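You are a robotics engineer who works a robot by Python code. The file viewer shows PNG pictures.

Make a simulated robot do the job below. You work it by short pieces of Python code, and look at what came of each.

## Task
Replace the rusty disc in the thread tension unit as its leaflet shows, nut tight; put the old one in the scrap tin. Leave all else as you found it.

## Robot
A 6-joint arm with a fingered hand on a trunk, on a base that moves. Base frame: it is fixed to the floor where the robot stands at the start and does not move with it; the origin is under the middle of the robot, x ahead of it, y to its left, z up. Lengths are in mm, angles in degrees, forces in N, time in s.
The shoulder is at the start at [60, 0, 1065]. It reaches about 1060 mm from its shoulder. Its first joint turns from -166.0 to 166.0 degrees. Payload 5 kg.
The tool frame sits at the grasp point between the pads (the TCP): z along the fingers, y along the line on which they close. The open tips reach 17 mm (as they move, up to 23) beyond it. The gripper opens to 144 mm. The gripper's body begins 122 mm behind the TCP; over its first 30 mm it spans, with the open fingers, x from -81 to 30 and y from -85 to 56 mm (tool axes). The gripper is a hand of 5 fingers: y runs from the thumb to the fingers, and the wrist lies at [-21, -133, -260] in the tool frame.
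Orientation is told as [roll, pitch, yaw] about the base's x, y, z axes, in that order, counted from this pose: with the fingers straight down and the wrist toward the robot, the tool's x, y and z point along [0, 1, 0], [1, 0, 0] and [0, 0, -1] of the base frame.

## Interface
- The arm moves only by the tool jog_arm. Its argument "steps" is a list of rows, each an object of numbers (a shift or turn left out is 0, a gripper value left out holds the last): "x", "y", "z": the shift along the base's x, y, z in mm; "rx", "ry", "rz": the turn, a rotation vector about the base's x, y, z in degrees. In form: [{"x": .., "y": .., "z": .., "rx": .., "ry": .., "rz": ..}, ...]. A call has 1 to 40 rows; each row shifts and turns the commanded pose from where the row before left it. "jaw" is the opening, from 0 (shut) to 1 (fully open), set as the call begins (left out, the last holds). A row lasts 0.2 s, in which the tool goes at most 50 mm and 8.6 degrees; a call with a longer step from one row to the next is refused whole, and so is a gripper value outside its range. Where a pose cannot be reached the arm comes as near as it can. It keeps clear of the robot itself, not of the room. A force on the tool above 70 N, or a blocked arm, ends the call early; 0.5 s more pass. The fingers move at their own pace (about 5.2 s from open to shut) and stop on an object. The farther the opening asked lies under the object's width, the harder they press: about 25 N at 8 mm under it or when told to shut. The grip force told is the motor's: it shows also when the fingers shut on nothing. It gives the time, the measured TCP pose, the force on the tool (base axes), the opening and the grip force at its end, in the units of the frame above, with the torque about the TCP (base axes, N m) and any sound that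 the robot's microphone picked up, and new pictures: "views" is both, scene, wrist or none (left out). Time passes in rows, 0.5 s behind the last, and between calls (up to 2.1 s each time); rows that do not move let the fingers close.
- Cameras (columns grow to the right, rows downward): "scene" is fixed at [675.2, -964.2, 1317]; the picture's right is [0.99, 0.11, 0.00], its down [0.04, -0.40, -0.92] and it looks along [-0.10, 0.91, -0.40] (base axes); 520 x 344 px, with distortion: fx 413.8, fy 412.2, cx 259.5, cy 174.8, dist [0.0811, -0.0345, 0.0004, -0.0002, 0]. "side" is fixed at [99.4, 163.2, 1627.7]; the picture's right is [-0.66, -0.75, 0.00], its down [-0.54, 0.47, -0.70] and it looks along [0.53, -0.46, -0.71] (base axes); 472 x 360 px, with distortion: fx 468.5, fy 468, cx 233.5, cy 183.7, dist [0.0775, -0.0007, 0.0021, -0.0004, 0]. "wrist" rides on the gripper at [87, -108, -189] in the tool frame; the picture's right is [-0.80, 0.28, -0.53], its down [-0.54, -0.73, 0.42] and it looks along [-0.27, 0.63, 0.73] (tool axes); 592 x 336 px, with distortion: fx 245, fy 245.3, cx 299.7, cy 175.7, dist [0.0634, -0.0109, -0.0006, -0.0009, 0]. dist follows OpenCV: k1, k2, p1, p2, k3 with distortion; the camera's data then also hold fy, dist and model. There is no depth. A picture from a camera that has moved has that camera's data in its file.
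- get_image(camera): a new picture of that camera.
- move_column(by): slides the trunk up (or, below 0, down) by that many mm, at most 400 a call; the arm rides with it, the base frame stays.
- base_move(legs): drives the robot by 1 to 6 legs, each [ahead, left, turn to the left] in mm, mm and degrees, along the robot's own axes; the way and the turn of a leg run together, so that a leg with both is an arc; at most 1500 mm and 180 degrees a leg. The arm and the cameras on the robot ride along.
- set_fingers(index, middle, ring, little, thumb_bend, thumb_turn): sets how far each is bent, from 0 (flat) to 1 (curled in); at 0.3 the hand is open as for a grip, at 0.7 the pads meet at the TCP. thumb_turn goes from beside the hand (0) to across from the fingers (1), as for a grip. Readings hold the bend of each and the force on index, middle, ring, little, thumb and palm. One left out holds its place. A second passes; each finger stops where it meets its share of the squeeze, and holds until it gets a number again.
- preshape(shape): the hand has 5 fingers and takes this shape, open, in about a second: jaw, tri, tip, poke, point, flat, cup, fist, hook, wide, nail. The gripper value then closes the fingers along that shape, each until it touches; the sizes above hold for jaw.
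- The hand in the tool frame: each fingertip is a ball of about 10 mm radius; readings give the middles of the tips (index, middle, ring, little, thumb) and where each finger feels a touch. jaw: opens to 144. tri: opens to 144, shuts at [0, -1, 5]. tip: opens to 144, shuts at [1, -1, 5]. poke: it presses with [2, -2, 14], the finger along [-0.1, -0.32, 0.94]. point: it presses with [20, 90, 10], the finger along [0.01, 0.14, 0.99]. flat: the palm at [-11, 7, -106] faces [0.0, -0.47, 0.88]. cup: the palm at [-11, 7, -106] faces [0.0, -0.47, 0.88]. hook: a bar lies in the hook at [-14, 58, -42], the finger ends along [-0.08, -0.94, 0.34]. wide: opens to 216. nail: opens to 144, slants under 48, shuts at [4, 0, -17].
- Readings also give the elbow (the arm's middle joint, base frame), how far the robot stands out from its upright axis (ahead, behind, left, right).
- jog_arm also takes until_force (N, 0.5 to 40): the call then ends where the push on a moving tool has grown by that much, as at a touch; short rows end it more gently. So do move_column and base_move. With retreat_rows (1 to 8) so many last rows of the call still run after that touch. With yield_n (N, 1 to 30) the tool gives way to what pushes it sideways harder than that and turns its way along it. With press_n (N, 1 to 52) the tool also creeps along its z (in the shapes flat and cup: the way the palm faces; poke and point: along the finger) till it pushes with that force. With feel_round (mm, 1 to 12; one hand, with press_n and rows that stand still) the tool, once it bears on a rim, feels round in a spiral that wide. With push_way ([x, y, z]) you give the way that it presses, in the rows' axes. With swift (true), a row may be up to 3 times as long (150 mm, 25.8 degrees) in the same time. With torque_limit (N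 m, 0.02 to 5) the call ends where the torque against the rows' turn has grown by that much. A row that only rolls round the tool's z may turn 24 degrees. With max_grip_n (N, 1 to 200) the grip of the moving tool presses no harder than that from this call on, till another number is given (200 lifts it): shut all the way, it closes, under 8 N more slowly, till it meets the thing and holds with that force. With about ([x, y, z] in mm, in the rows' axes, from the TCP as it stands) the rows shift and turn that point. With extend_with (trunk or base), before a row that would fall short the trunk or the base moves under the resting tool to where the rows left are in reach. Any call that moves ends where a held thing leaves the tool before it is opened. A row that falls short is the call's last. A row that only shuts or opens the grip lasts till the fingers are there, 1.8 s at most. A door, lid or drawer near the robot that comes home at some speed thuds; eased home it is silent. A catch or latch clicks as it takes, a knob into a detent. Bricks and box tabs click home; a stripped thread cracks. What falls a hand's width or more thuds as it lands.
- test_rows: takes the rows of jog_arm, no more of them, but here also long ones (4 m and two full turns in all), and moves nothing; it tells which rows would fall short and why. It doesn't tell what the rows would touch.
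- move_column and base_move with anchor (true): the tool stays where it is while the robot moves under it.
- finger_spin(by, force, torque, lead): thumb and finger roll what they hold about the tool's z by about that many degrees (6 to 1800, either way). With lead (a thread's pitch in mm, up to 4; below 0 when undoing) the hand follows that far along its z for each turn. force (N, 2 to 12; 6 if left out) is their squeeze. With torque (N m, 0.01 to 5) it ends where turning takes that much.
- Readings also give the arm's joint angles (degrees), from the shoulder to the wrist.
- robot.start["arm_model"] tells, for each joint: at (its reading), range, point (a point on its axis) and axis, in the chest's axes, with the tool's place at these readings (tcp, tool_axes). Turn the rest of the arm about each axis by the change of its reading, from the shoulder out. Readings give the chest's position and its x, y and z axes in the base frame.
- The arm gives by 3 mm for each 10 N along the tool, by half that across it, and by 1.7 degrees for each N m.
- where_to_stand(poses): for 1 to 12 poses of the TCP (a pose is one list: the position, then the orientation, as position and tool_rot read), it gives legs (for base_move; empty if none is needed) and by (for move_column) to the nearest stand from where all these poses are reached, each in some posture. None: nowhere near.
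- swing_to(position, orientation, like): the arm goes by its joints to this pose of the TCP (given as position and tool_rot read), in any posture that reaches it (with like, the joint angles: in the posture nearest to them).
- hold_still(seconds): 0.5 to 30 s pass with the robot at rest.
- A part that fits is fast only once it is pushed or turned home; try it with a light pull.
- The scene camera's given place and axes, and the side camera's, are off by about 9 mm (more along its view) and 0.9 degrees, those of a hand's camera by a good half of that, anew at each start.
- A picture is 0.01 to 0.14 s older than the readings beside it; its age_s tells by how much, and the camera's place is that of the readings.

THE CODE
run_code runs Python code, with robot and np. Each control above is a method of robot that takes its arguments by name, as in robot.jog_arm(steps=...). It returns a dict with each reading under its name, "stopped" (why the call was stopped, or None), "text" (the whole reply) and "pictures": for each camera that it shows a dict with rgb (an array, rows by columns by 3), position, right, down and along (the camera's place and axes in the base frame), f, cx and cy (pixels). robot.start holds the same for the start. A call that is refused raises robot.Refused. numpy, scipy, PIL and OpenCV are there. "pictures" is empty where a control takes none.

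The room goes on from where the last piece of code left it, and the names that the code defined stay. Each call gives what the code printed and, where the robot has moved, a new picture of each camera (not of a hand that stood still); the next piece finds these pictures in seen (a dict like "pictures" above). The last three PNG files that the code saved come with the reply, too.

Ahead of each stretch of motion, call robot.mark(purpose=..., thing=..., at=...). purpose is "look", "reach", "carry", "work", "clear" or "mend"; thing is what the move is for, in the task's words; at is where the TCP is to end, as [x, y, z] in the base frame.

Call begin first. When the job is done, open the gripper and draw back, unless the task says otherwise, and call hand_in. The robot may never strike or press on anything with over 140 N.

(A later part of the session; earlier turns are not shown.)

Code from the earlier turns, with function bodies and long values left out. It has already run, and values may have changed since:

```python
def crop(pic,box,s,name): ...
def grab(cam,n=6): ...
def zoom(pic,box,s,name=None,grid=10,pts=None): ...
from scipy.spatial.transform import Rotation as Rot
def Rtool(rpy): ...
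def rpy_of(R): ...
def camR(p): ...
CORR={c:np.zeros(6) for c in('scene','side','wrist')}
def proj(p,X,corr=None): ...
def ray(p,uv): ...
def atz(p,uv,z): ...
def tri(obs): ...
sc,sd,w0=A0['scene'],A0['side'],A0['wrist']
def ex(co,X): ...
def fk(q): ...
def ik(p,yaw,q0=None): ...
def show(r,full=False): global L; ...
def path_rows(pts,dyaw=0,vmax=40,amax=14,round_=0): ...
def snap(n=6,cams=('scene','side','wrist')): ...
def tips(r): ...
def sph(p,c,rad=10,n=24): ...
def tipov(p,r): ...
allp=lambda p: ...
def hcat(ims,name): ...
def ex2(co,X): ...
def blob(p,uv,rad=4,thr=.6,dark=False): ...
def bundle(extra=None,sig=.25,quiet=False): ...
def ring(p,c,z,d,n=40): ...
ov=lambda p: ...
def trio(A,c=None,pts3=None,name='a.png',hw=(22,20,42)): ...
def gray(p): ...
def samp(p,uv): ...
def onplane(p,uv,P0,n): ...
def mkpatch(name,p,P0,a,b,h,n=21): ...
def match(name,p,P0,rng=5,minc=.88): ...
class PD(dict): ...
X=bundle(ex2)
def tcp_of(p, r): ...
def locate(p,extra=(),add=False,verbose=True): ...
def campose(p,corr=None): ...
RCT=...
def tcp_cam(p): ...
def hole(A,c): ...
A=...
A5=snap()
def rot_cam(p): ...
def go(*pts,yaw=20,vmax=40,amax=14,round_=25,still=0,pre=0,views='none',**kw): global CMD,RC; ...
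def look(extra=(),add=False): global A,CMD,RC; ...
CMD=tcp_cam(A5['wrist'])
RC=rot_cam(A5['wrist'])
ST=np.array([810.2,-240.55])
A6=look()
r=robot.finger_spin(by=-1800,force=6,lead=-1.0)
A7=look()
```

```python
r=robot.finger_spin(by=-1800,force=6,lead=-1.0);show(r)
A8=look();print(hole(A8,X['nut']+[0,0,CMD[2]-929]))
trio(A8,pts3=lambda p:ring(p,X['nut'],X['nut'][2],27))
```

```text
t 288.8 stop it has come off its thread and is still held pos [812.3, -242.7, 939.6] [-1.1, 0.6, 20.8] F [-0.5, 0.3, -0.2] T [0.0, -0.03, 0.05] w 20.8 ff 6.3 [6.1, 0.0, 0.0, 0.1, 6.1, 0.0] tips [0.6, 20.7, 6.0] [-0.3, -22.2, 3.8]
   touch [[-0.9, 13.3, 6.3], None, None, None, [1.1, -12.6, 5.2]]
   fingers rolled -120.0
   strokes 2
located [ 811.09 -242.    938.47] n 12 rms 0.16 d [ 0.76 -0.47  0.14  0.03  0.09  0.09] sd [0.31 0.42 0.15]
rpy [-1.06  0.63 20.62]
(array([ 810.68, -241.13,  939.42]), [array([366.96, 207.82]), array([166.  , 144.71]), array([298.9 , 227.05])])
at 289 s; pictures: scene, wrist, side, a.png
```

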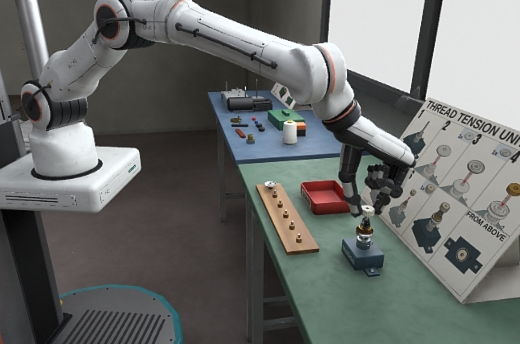

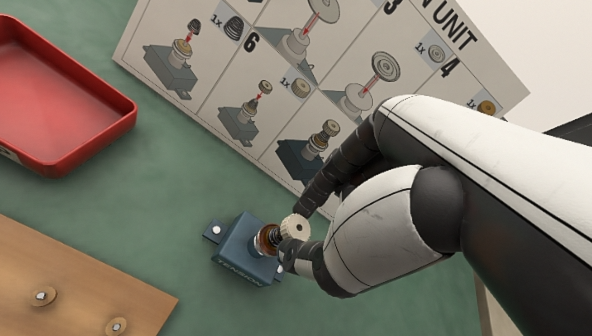

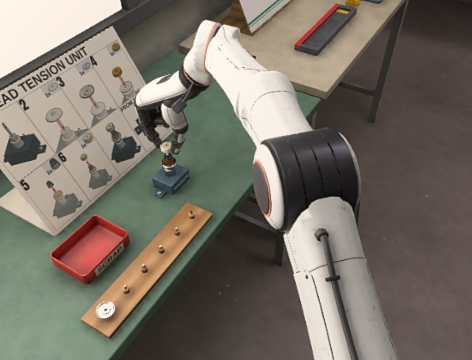

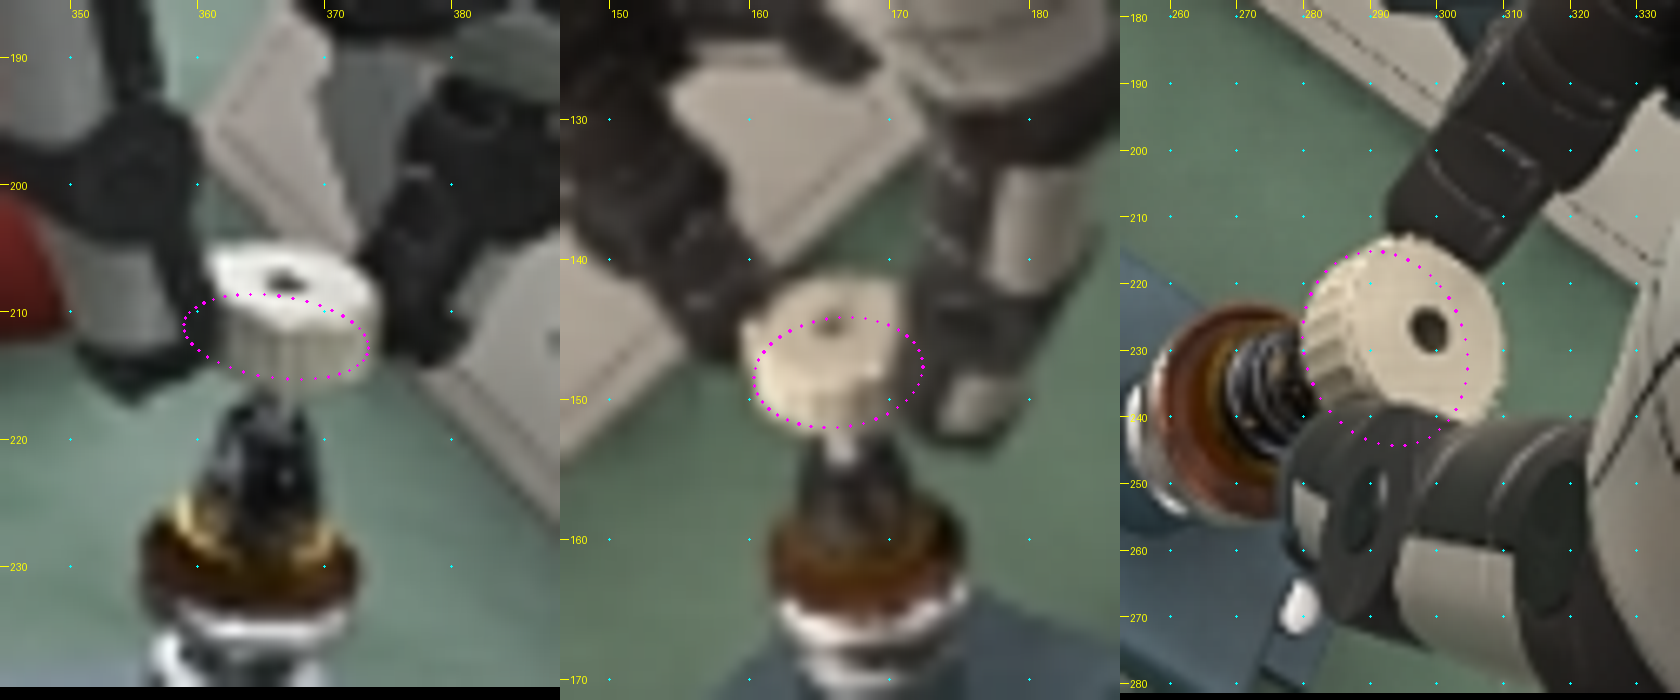

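```python
def path_rows(pts,dyaw=0,vmax=40,amax=14,round_=0):
    pts=np.array(pts,float)
    if len(pts)>2:
        rr=np.broadcast_to(round_,len(pts)-2);out=[pts[0]]
        for i in range(1,len(pts)-1):
            a,b,c=pts[i-1],pts[i],pts[i+1]
            ra=min(rr[i-1],np.linalg.norm(b-a)/(1 if i==1 else 2));rc=min(rr[i-1],np.linalg.norm(c-b)/(1 if i==len(pts)-2 else 2))
            A_=b+(a-b)/np.linalg.norm(a-b)*ra;C=b+(c-b)/np.linalg.norm(c-b)*rc
            for t in np.linspace(0,1,9): out.append((1-t)**2*A_+2*t*(1-t)*b+t*t*C)
        out.append(pts[-1]);pts=np.array(out)
    s=np.r_[0,np.cumsum(np.linalg.norm(np.diff(pts,axis=0),axis=1)+1e-9)];D=s[-1]
    for n in range(1,41):
        v=np.minimum(vmax,amax*np.minimum(np.arange(n)+.6,n-np.arange(n)-.4))
        if v.sum()>=D and abs(dyaw)*v.max()/v.sum()<7: break
    u=np.r_[0,np.cumsum(v)]/v.sum()
    Q=np.stack([np.interp(u*D,s,pts[:,k]) for k in range(3)],1)
    return [dict(x=float(d[0]),y=float(d[1]),z=float(d[2]),rz=float(dyaw*du)) for d,du in zip(np.diff(Q,axis=0),np.diff(u))]
off=hole(A8,X['nut']+[0,0,9.4])[0]-CMD;print(off)
tg=np.r_[X['p1'][:2]-off[:2],868]
robot.mark(purpose='carry',thing='nut',at=[tg[0],tg[1],850])
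r=go(CMD+[0,0,24],[tg[0],tg[1],950],tg,yaw=None,round_=[14,55],amax=6,vmax=32)
A9=look(extra=('p2','p3','p4'))
print(hole(A9,CMD+off),X['p1'])
def pegov(p,n): return np.vstack([ring(p,X[n],850,4,12),ring(p,X[n],839.3,12,20),ring(p,X[n],831.3,12,20)])
trio(A9,pts3=lambda p:np.vstack([pegov(p,'p1'),pegov(p,'p2')]))
zoom(A9['wrist'],(60,130,320,290),6,'b.png',pts=np.vstack([pegov(A9['wrist'],n) for n in('p1','p2','p3','p4')]))
```

```text
[-0.41  0.87  0.95]
t 291.6 stop None pos [683.0, -206.5, 867.9] [-1.1, 0.6, 20.8] F [-0.2, -0.2, 0.4] T [0.01, 0.01, 0.01] w 19.7 ff 25.3 [22.8, 0.0, 0.0, 0.0, 22.9, 0.1] tips [1.3, 20.3, 5.8] [-0.4, -19.4, 4.1]
   touch [[-0.5, 13.6, 4.8], None, None, None, [0.5, -11.9, 2.9]]
   joints allow a turn about the tool's z of [20.0, -80.0]
located [ 683.39 -206.21  868.2 ] n 8 rms 0.35 d [ 0.1   0.47 -0.07  0.05  0.04  0.07] sd [0.35 0.33 0.29]
rpy [-1.06  0.68 20.64]
(array([ 683.44, -205.28,  869.47]), [array([299.23, 225.79]), array([189.99, 205.06]), array([299.23, 226.64])]) [ 683.11 -205.11  850.09]
at 292 s; pictures: scene, wrist, side, a.png, b.png
```

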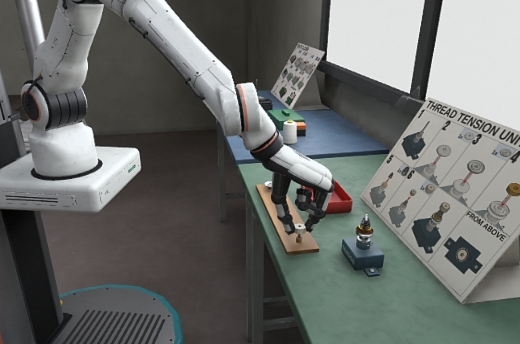

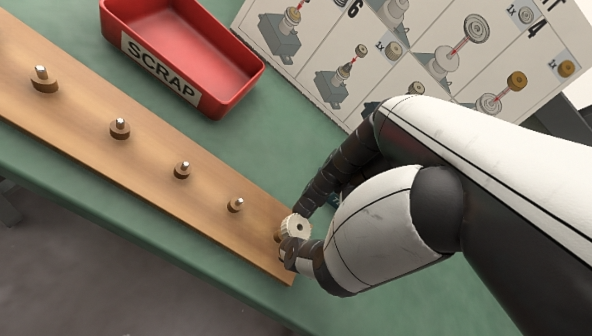

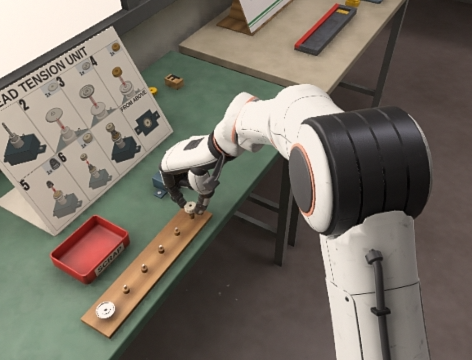

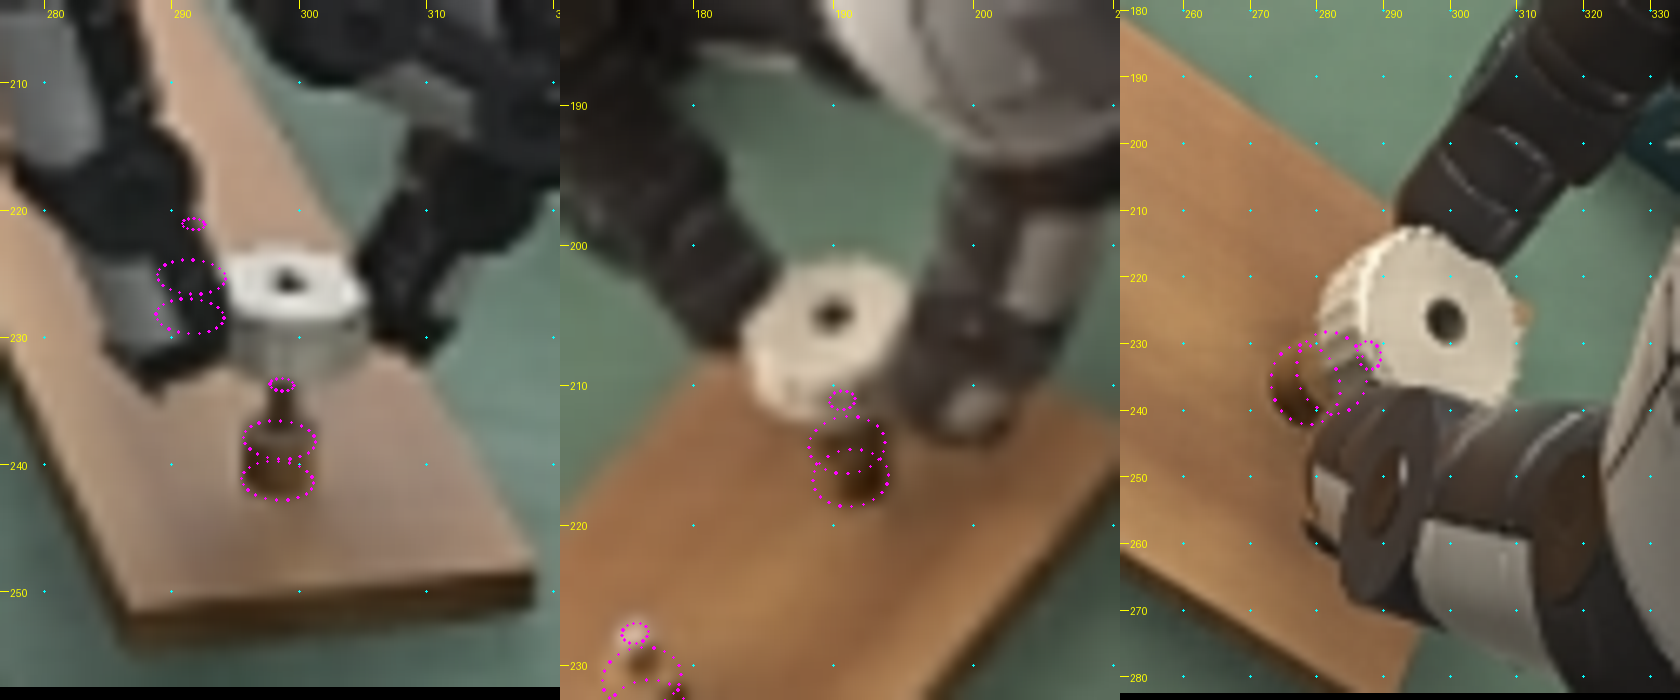

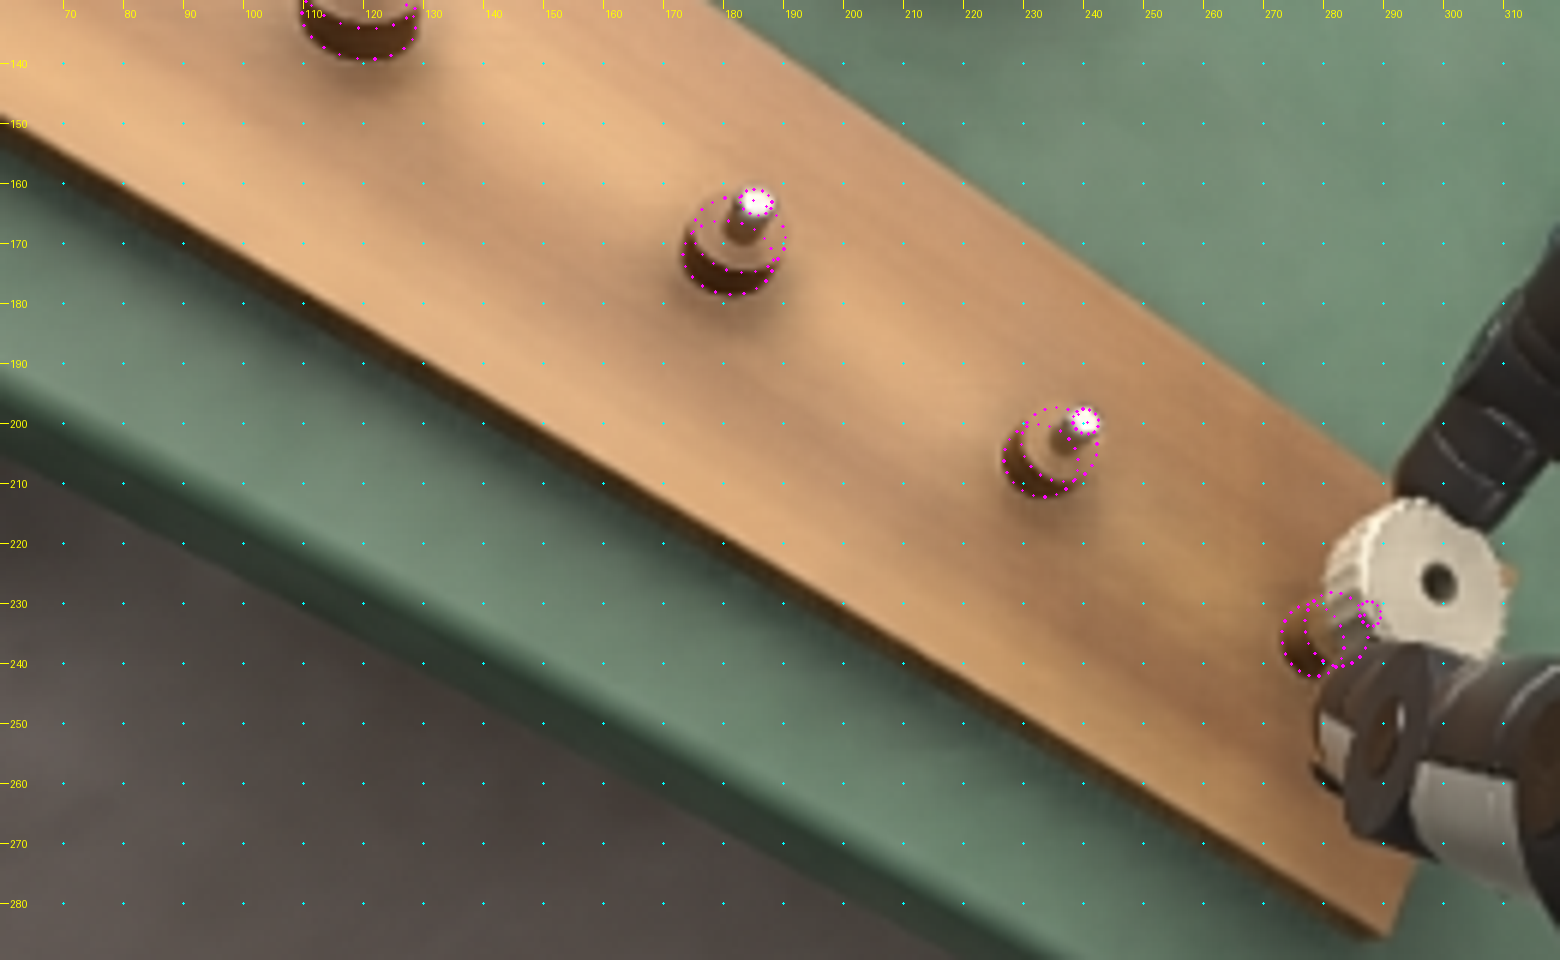

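```python
r=go(CMD+[-.3,.15,-6],CMD+[-.3,.15,-19.2],yaw=None,vmax=3,amax=3,until_force=3,round_=0)
A10=look(extra=('p2','p3','p4'))
print(hole(A10,CMD+off),X['p1'])
trio(A10)
hcat([zoom(A10['scene'],(350,205,380,250),20),zoom(A9['scene'],(350,205,380,250),20,pts=np.vstack([ring(sc,ST,z,d) for z,d in((928,5),(921,12),(905,20),(898,24),(893,33))]))],'b.png')
```

```text
t 293.7 stop stopped in row 8: the force on the tool changed by as much as was asked; the commanded pose now lies on the row's line, as far along as the tool got pos [682.6, -206.4, 855.8] [-1.1, 0.6, 20.8] F [0.6, -0.1, 1.0] T [0.0, -0.03, 0.0] w 19.4 ff 25.4 [23.2, 0.1, 0.0, 0.1, 23.2, 0.0] tips [1.3, 20.3, 5.8] [0.0, -19.7, 4.2]
   touch [[0.1, 13.6, 5.1], None, None, None, [0.9, -12.6, 3.3]]
   joints allow a turn about the tool's z of [20.0, -80.0]
   stopped in row 8 the force on the tool changed by as much as was asked; the commanded pose now lies on the row's line, as far along as the tool got
located [ 683.11 -206.4   855.28] n 8 rms 0.25 d [ 0.8  -0.24  0.44  0.02  0.06  0.05] sd [0.33 0.29 0.29]
rpy [-1.1   0.61 20.63]
(array([ 683.34, -205.03,  856.61]), [array([298.92, 231.  ]), array([190.25, 209.02]), array([298.98, 226.39])]) [ 683.11 -205.11  850.09]
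at 294 s; pictures: scene, wrist, side, a.png, b.png
```

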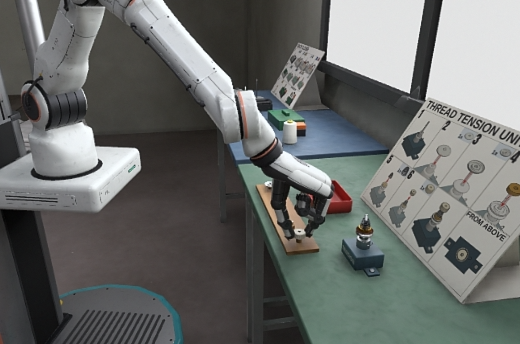

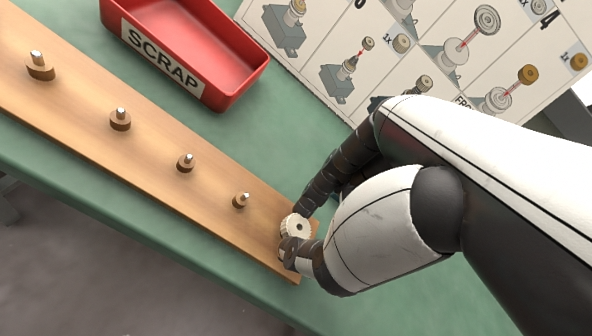

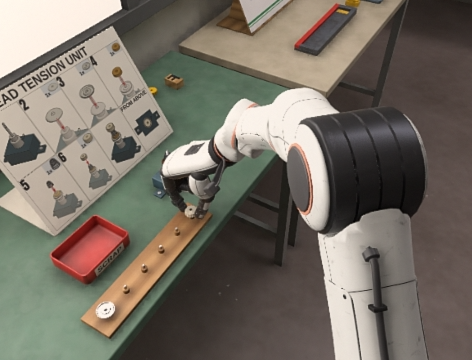

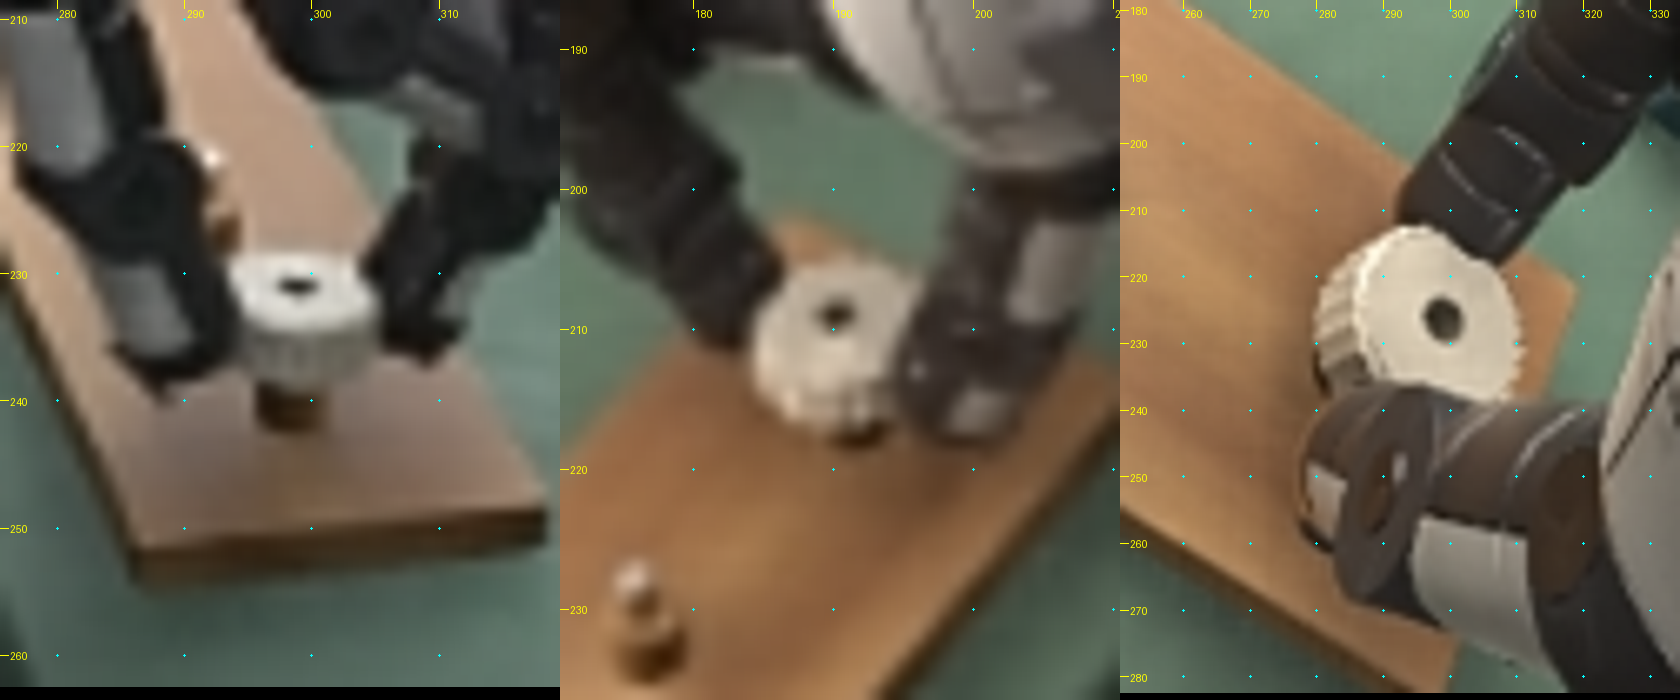

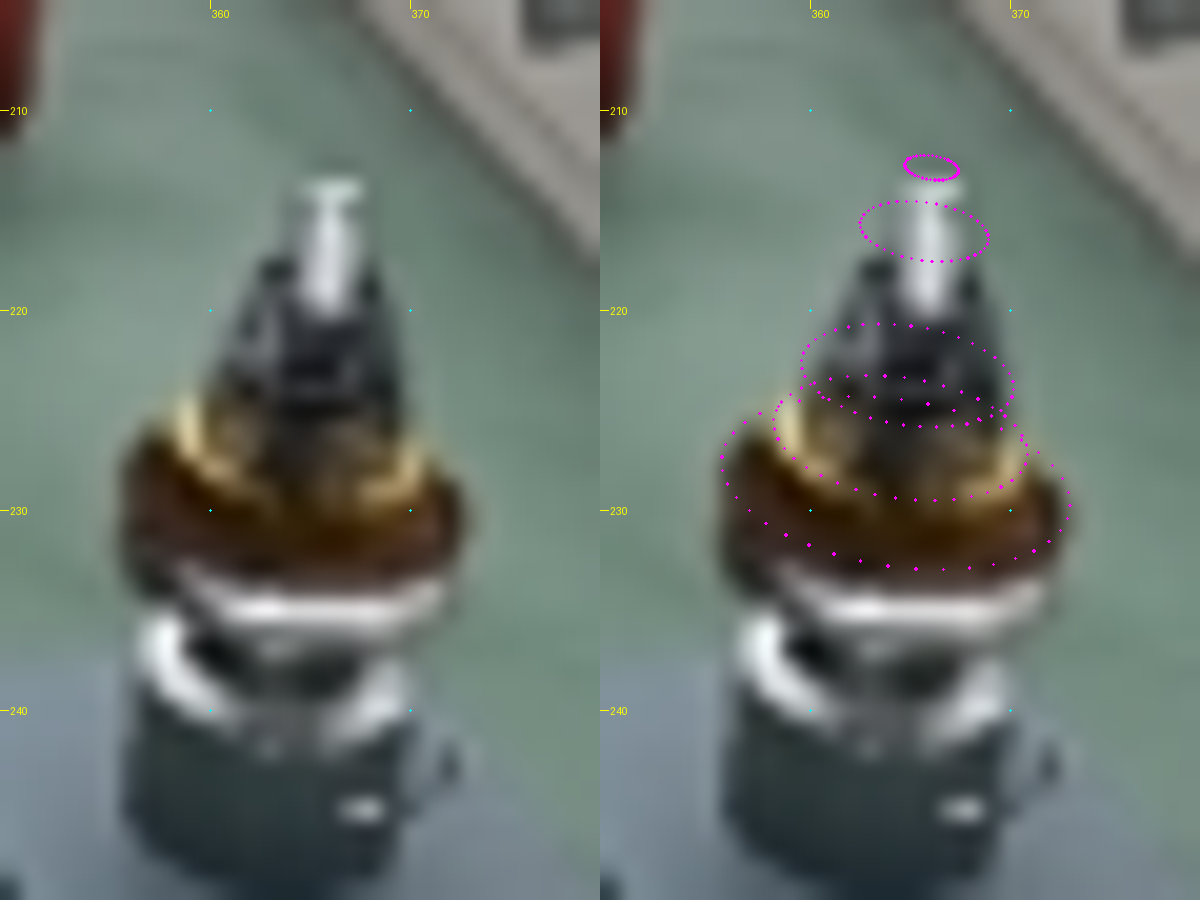

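```python
ims=[];ims2=[]
for A_ in(A7,A8,A9,A10):
    h=hole(A_,A_['T']+off)[0]
    f=lambda p:np.vstack([ring(p,h,h[2],27),ring(p,h,h[2]-11,27)])
    ims.append(zoom(A_['wrist'],(274,208,316,250),10,pts=f(A_['wrist'])))
    u,v=proj(sc,h)[0].astype(int);ims2.append(zoom(A_['scene'],(u-10,v-7,u+11,v+14),20,pts=f(sc)))
hcat(ims,'a.png');hcat(ims2,'b.png')
```

```text
at 294 s; pictures: a.png, b.png
```

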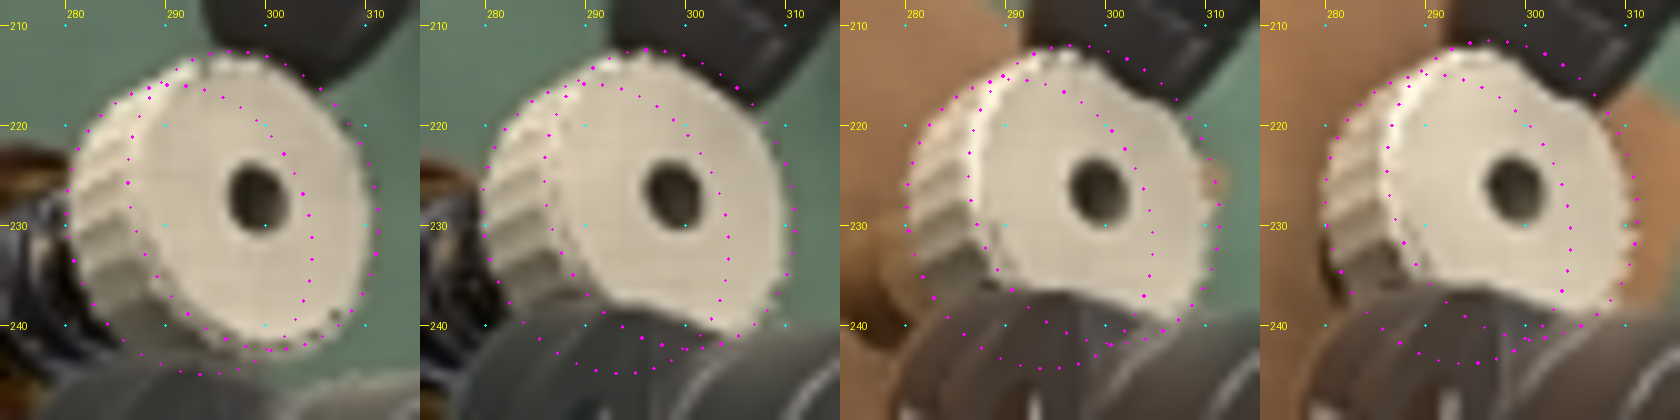

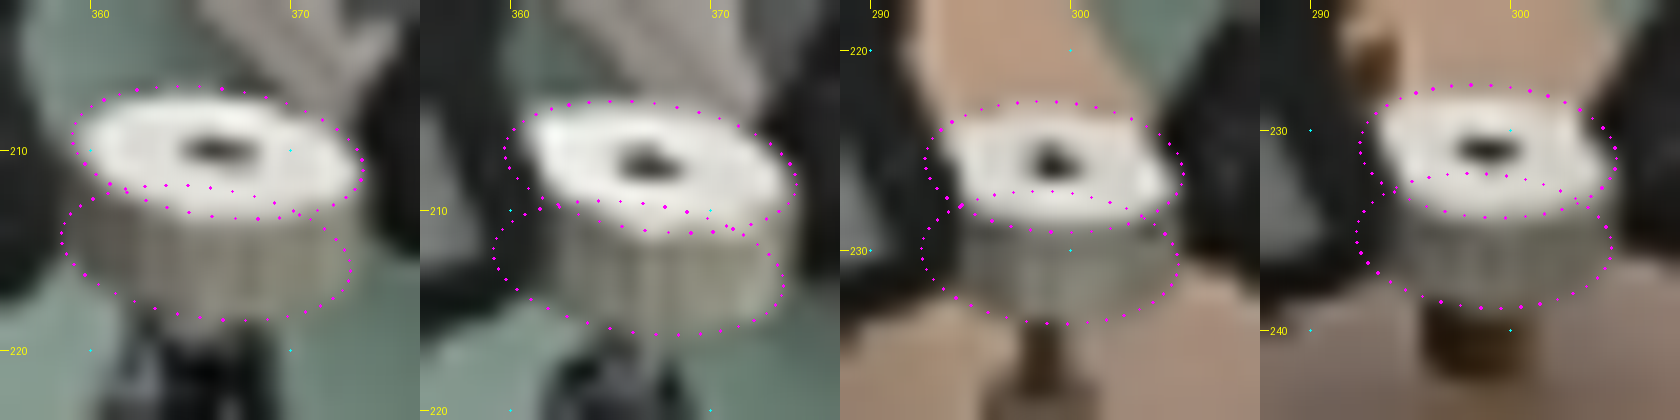

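```python
r=go(CMD+[-.2,0,-6.2],yaw=None,vmax=1.2,amax=2,until_force=5,max_grip_n=8)
A11=look(extra=('p2','p3','p4'))
print(hole(A11,CMD+off),X['p1'])
trio(A11)
```

```text
t 295.1 stop stopped in row 4: the force on the tool changed by as much as was asked; the commanded pose now lies on the row's line, as far along as the tool got pos [683.1, -206.1, 855.8] [-1.1, 0.5, 20.8] F [-0.8, 1.4, 2.1] T [0.01, -0.02, 0.02] w 20.0 ff 8.9 [9.1, 0.0, 0.1, 0.1, 9.0, 0.0] tips [-0.7, 20.7, 6.2] [0.7, -21.6, 3.7]
   touch [[0.1, 12.5, 6.2], None, None, None, [2.5, -13.1, 3.9]]
   joints allow a turn about the tool's z of [20.0, -80.0]
   stopped in row 4 the force on the tool changed by as much as was asked; the commanded pose now lies on the row's line, as far along as the tool got
located [ 683.5  -206.    855.27] n 8 rms 0.33 d [ 0.69 -0.39  0.36  0.    0.07  0.05] sd [0.33 0.29 0.29]
rpy [-1.1   0.59 20.62]
(array([ 683.23, -204.74,  856.34]), [array([298.95, 231.  ]), array([190.34, 209.3 ]), array([298.71, 226.68])]) [ 683.11 -205.11  850.09]
at 295 s; pictures: scene, wrist, side, a.png
```

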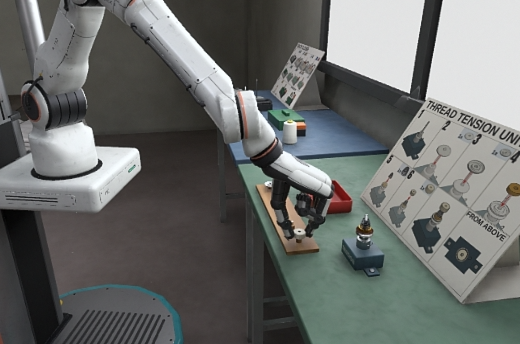

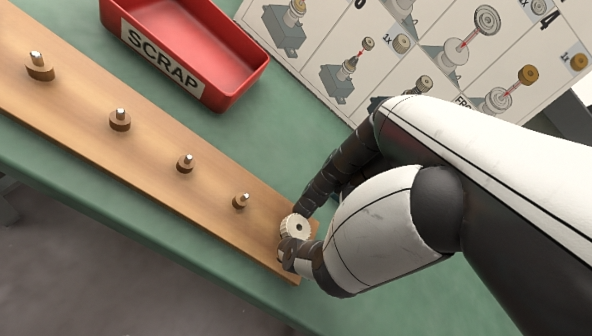

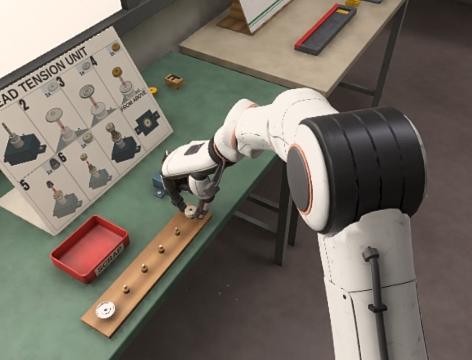

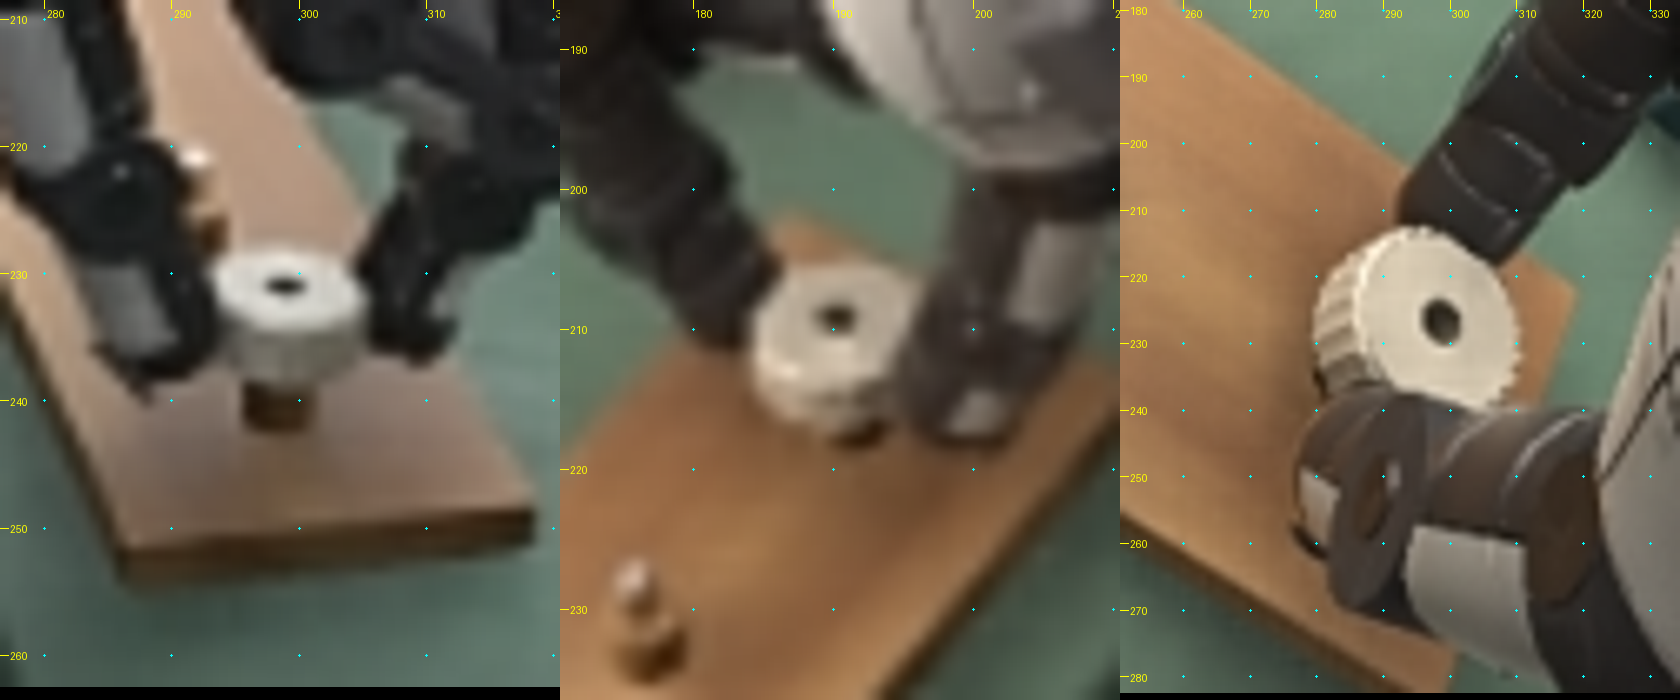

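```python
NUT_T=CMD.copy();NUT_R=RC.copy()
robot.mark(purpose='clear',thing='nut',at=list(CMD))
r=robot.jog_arm(steps=[dict(x=0)],jaw=36/144,views='none');show(r)
A12=look(extra=('p2','p3','p4'))
NUTP=hole(A12,CMD+off)[0];print(NUTP)
trio(A12)
```

```text
t 296.8 stop None pos [683.0, -206.6, 854.7] [-1.1, 0.6, 20.8] F [-0.1, -1.4, 0.7] T [-0.01, 0.01, -0.03] w 34.4 ff 0.1 [0.0, 0.0, 0.1, 0.1, 0.0, 0.0] tips [0.6, 28.4, 5.9] [-0.6, -29.7, 4.7]
   mean force [0.16, -0.06, 0.67]
   joints allow a turn about the tool's z of [20.0, -80.0]
located [ 683.31 -205.58  854.34] n 8 rms 0.3 d [ 0.55  0.27 -0.17  0.02  0.03  0.08] sd [0.32 0.29 0.29]
rpy [-1.11  0.65 20.63]
[ 683.17 -204.71  856.26]
at 297 s; pictures: scene, wrist, side, a.png
```

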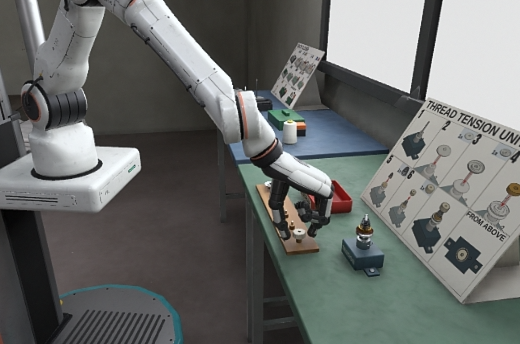

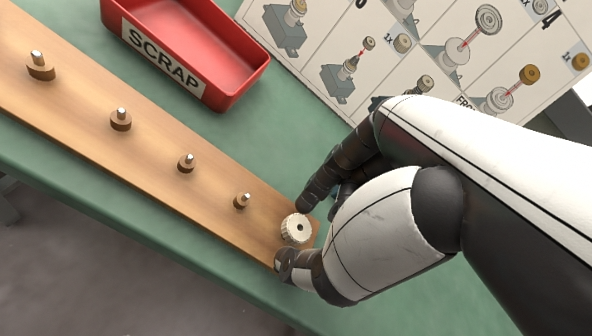

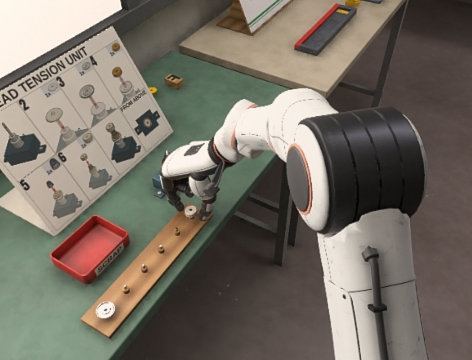

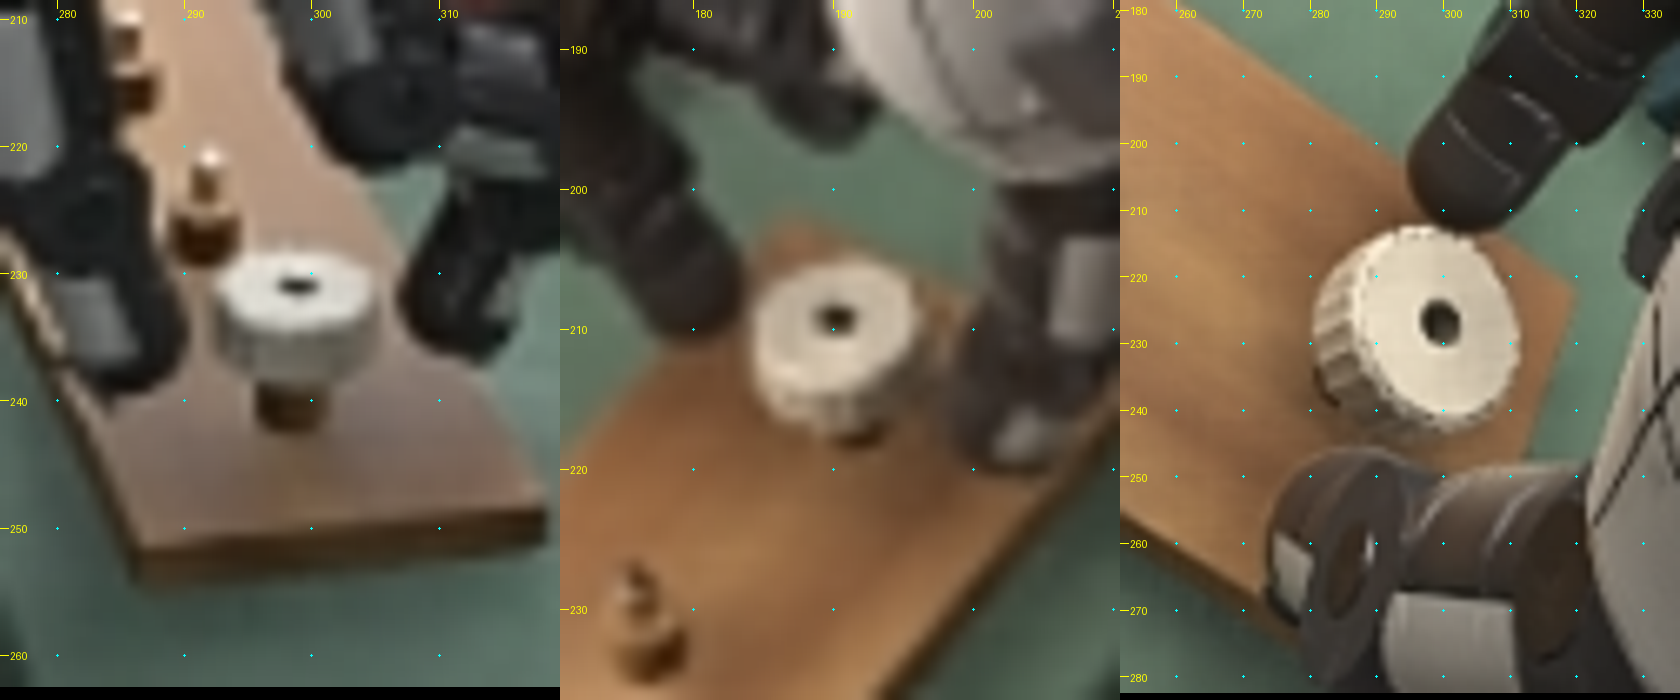

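```python
G=np.array([810.4,-240.9])
robot.mark(purpose='reach',thing='spring',at=[G[0],G[1],914])
r=go([CMD[0],CMD[1],950],[G[0],G[1],965],[G[0],G[1],935],round_=[65,22],amax=9,vmax=36)
A13=look(extra=('p2',))
spr=((925.5,6),(916,12),(902,20),(898,24),(893,33),(886,33))
sov=lambda p:np.vstack([ring(p,ST,z,d,24) for z,d in spr])
trio(A13,c=[*ST,905],pts3=sov,hw=(14,13,28));trio(A13,c=[*ST,905],hw=(14,13,28),name='b.png')
```

```text
t 299.5 stop None pos [809.6, -242.7, 935.7] [0.0, 0.0, 20.2] F [-0.2, 0.2, -0.5] T [0.0, 0.01, 0.0] w 34.4 ff 0.1 [0.1, 0.0, 0.1, 0.1, 0.1, 0.0] tips [0.6, 28.4, 5.9] [-0.6, -29.7, 4.7]
   joints allow a turn about the tool's z of [110.0, -20.0]
located [ 810.26 -241.41  934.2 ] n 14 rms 0.26 d [-0.56  0.63 -0.05 -0.01 -0.04  0.08] sd [0.27 0.32 0.11]
rpy [ 0.06  0.04 20.17]
at 300 s; pictures: scene, wrist, side, a.png, b.png
```

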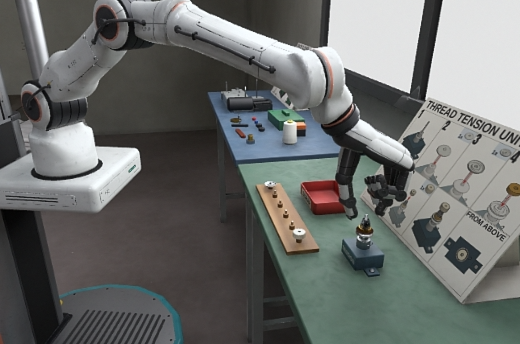

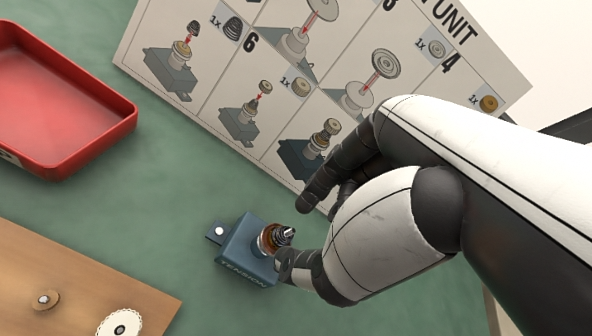

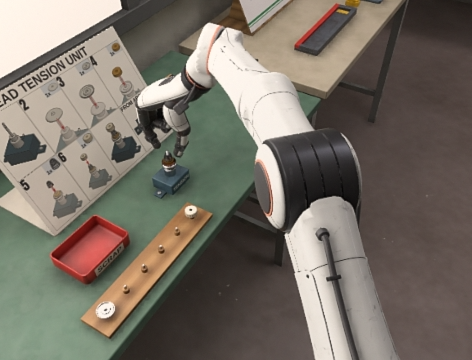

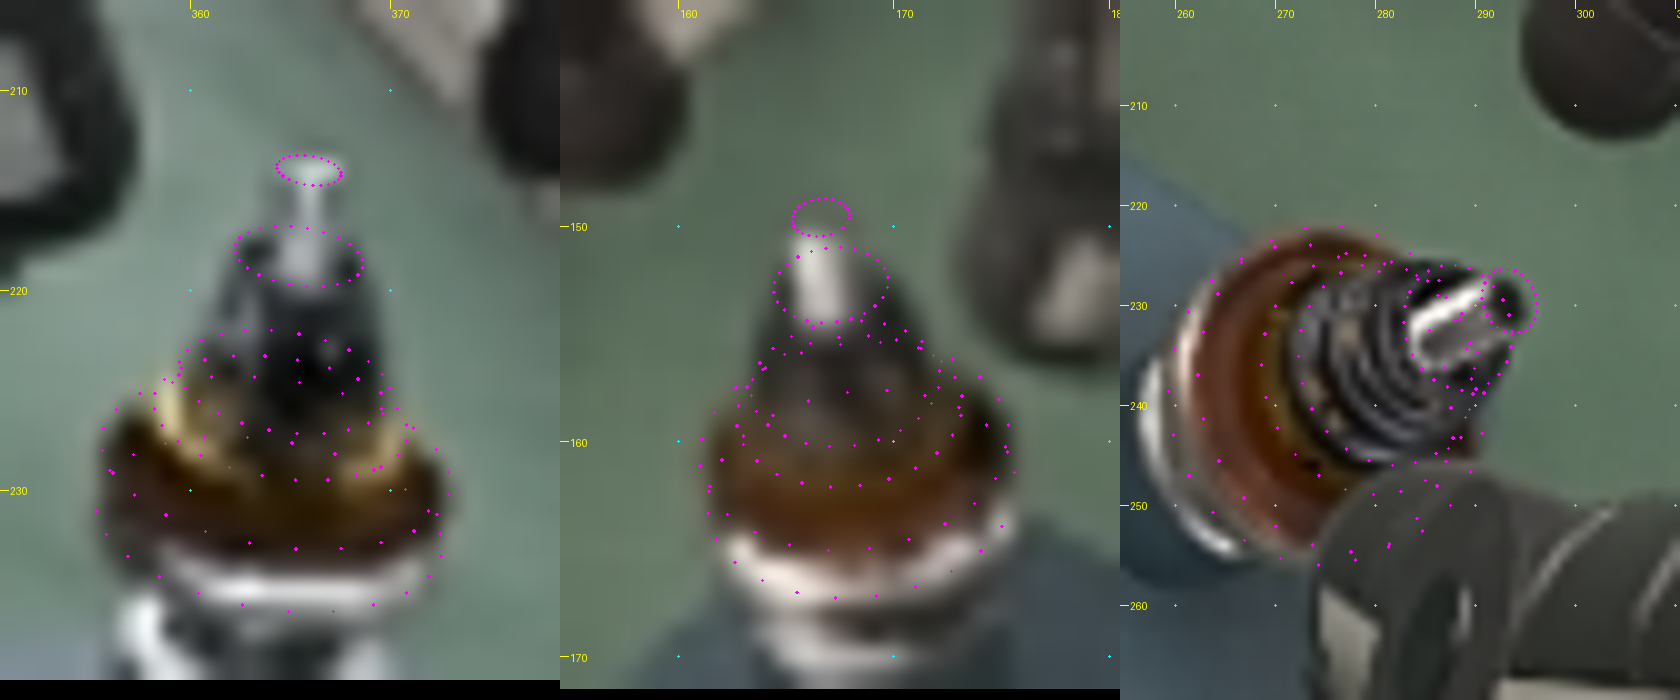

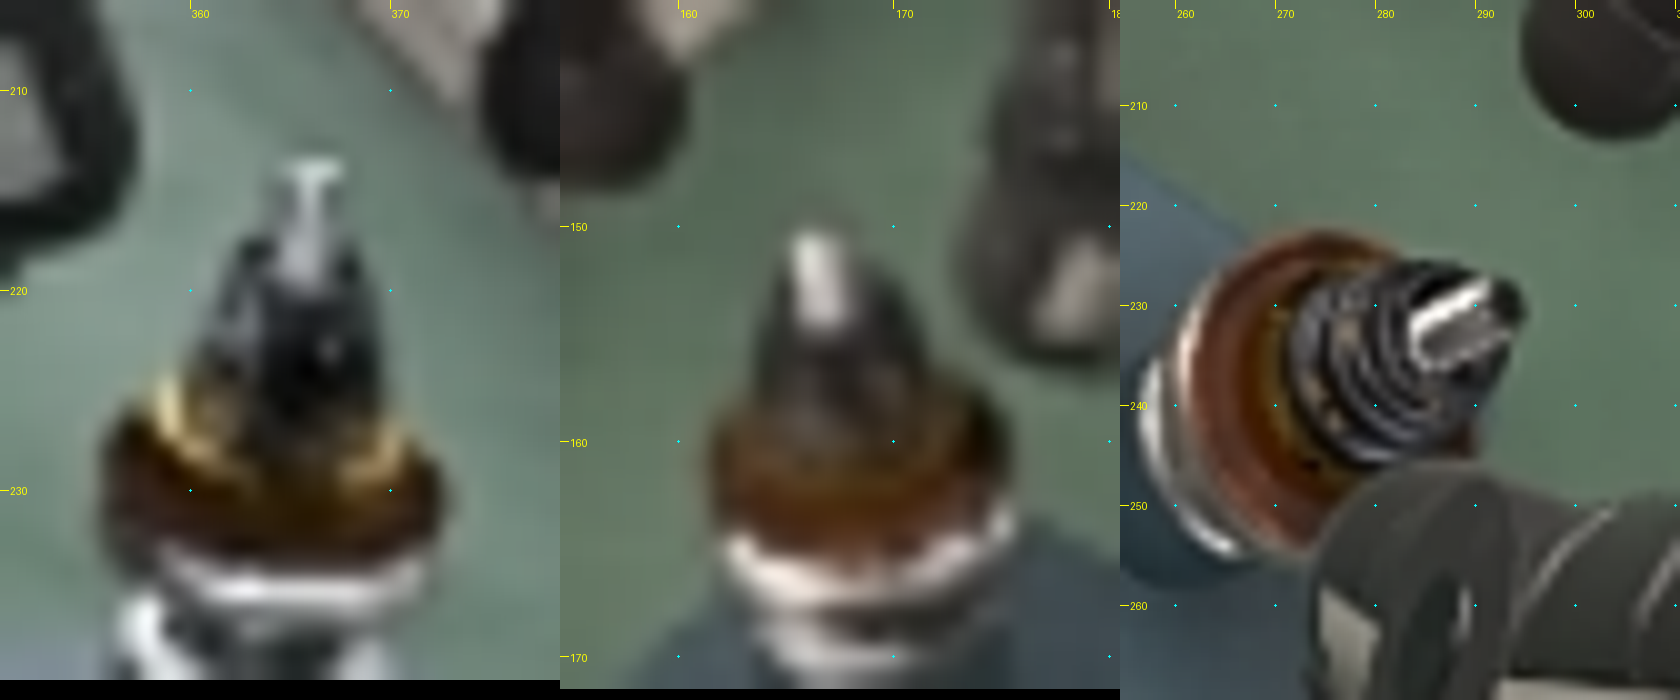

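```python
r=go([810.3,-240.9,913],amax=5,vmax=9,jaw=26/144)
r=robot.jog_arm(steps=[dict(x=0)]*3,jaw=0,max_grip_n=5,views='none');show(r)
A14=look(extra=('p2',))
trio(A14,c=[*ST,905],hw=(18,16,36))
```

```text
t 300.8 stop None pos [809.7, -240.2, 914.3] [0.0, 0.0, 20.2] F [-0.9, 0.0, -0.3] T [0.0, 0.01, 0.02] w 28.0 ff 0.0 [0.1, 0.0, 0.1, 0.0, 0.0, 0.0] tips [1.1, 22.9, 5.3] [-0.3, -25.0, 4.1]
   joints allow a turn about the tool's z of [120.0, -20.0]
t 302.7 stop None pos [810.1, -240.2, 914.8] [-0.1, -0.1, 20.2] F [-0.1, 1.5, 2.0] T [0.02, -0.03, 0.0] w 14.9 ff 5.2 [4.1, 0.0, 0.1, 0.0, 2.9, 0.1] tips [0.7, 14.5, 4.9] [0.1, -18.0, 4.9]
   mean force [0.17, 0.6, 0.85]
   touch [[-0.9, 8.2, 9.4], None, None, None, [0.6, -9.1, 7.2]]
   joints allow a turn about the tool's z of [120.0, -20.0]
located [ 810.54 -240.06  914.41] n 13 rms 0.42 d [1.49 0.92 0.45 0.01 0.08 0.14] sd [0.26 0.3  0.1 ]
rpy [-0.02 -0.06 20.15]
at 303 s; pictures: scene, wrist, side, a.png
```

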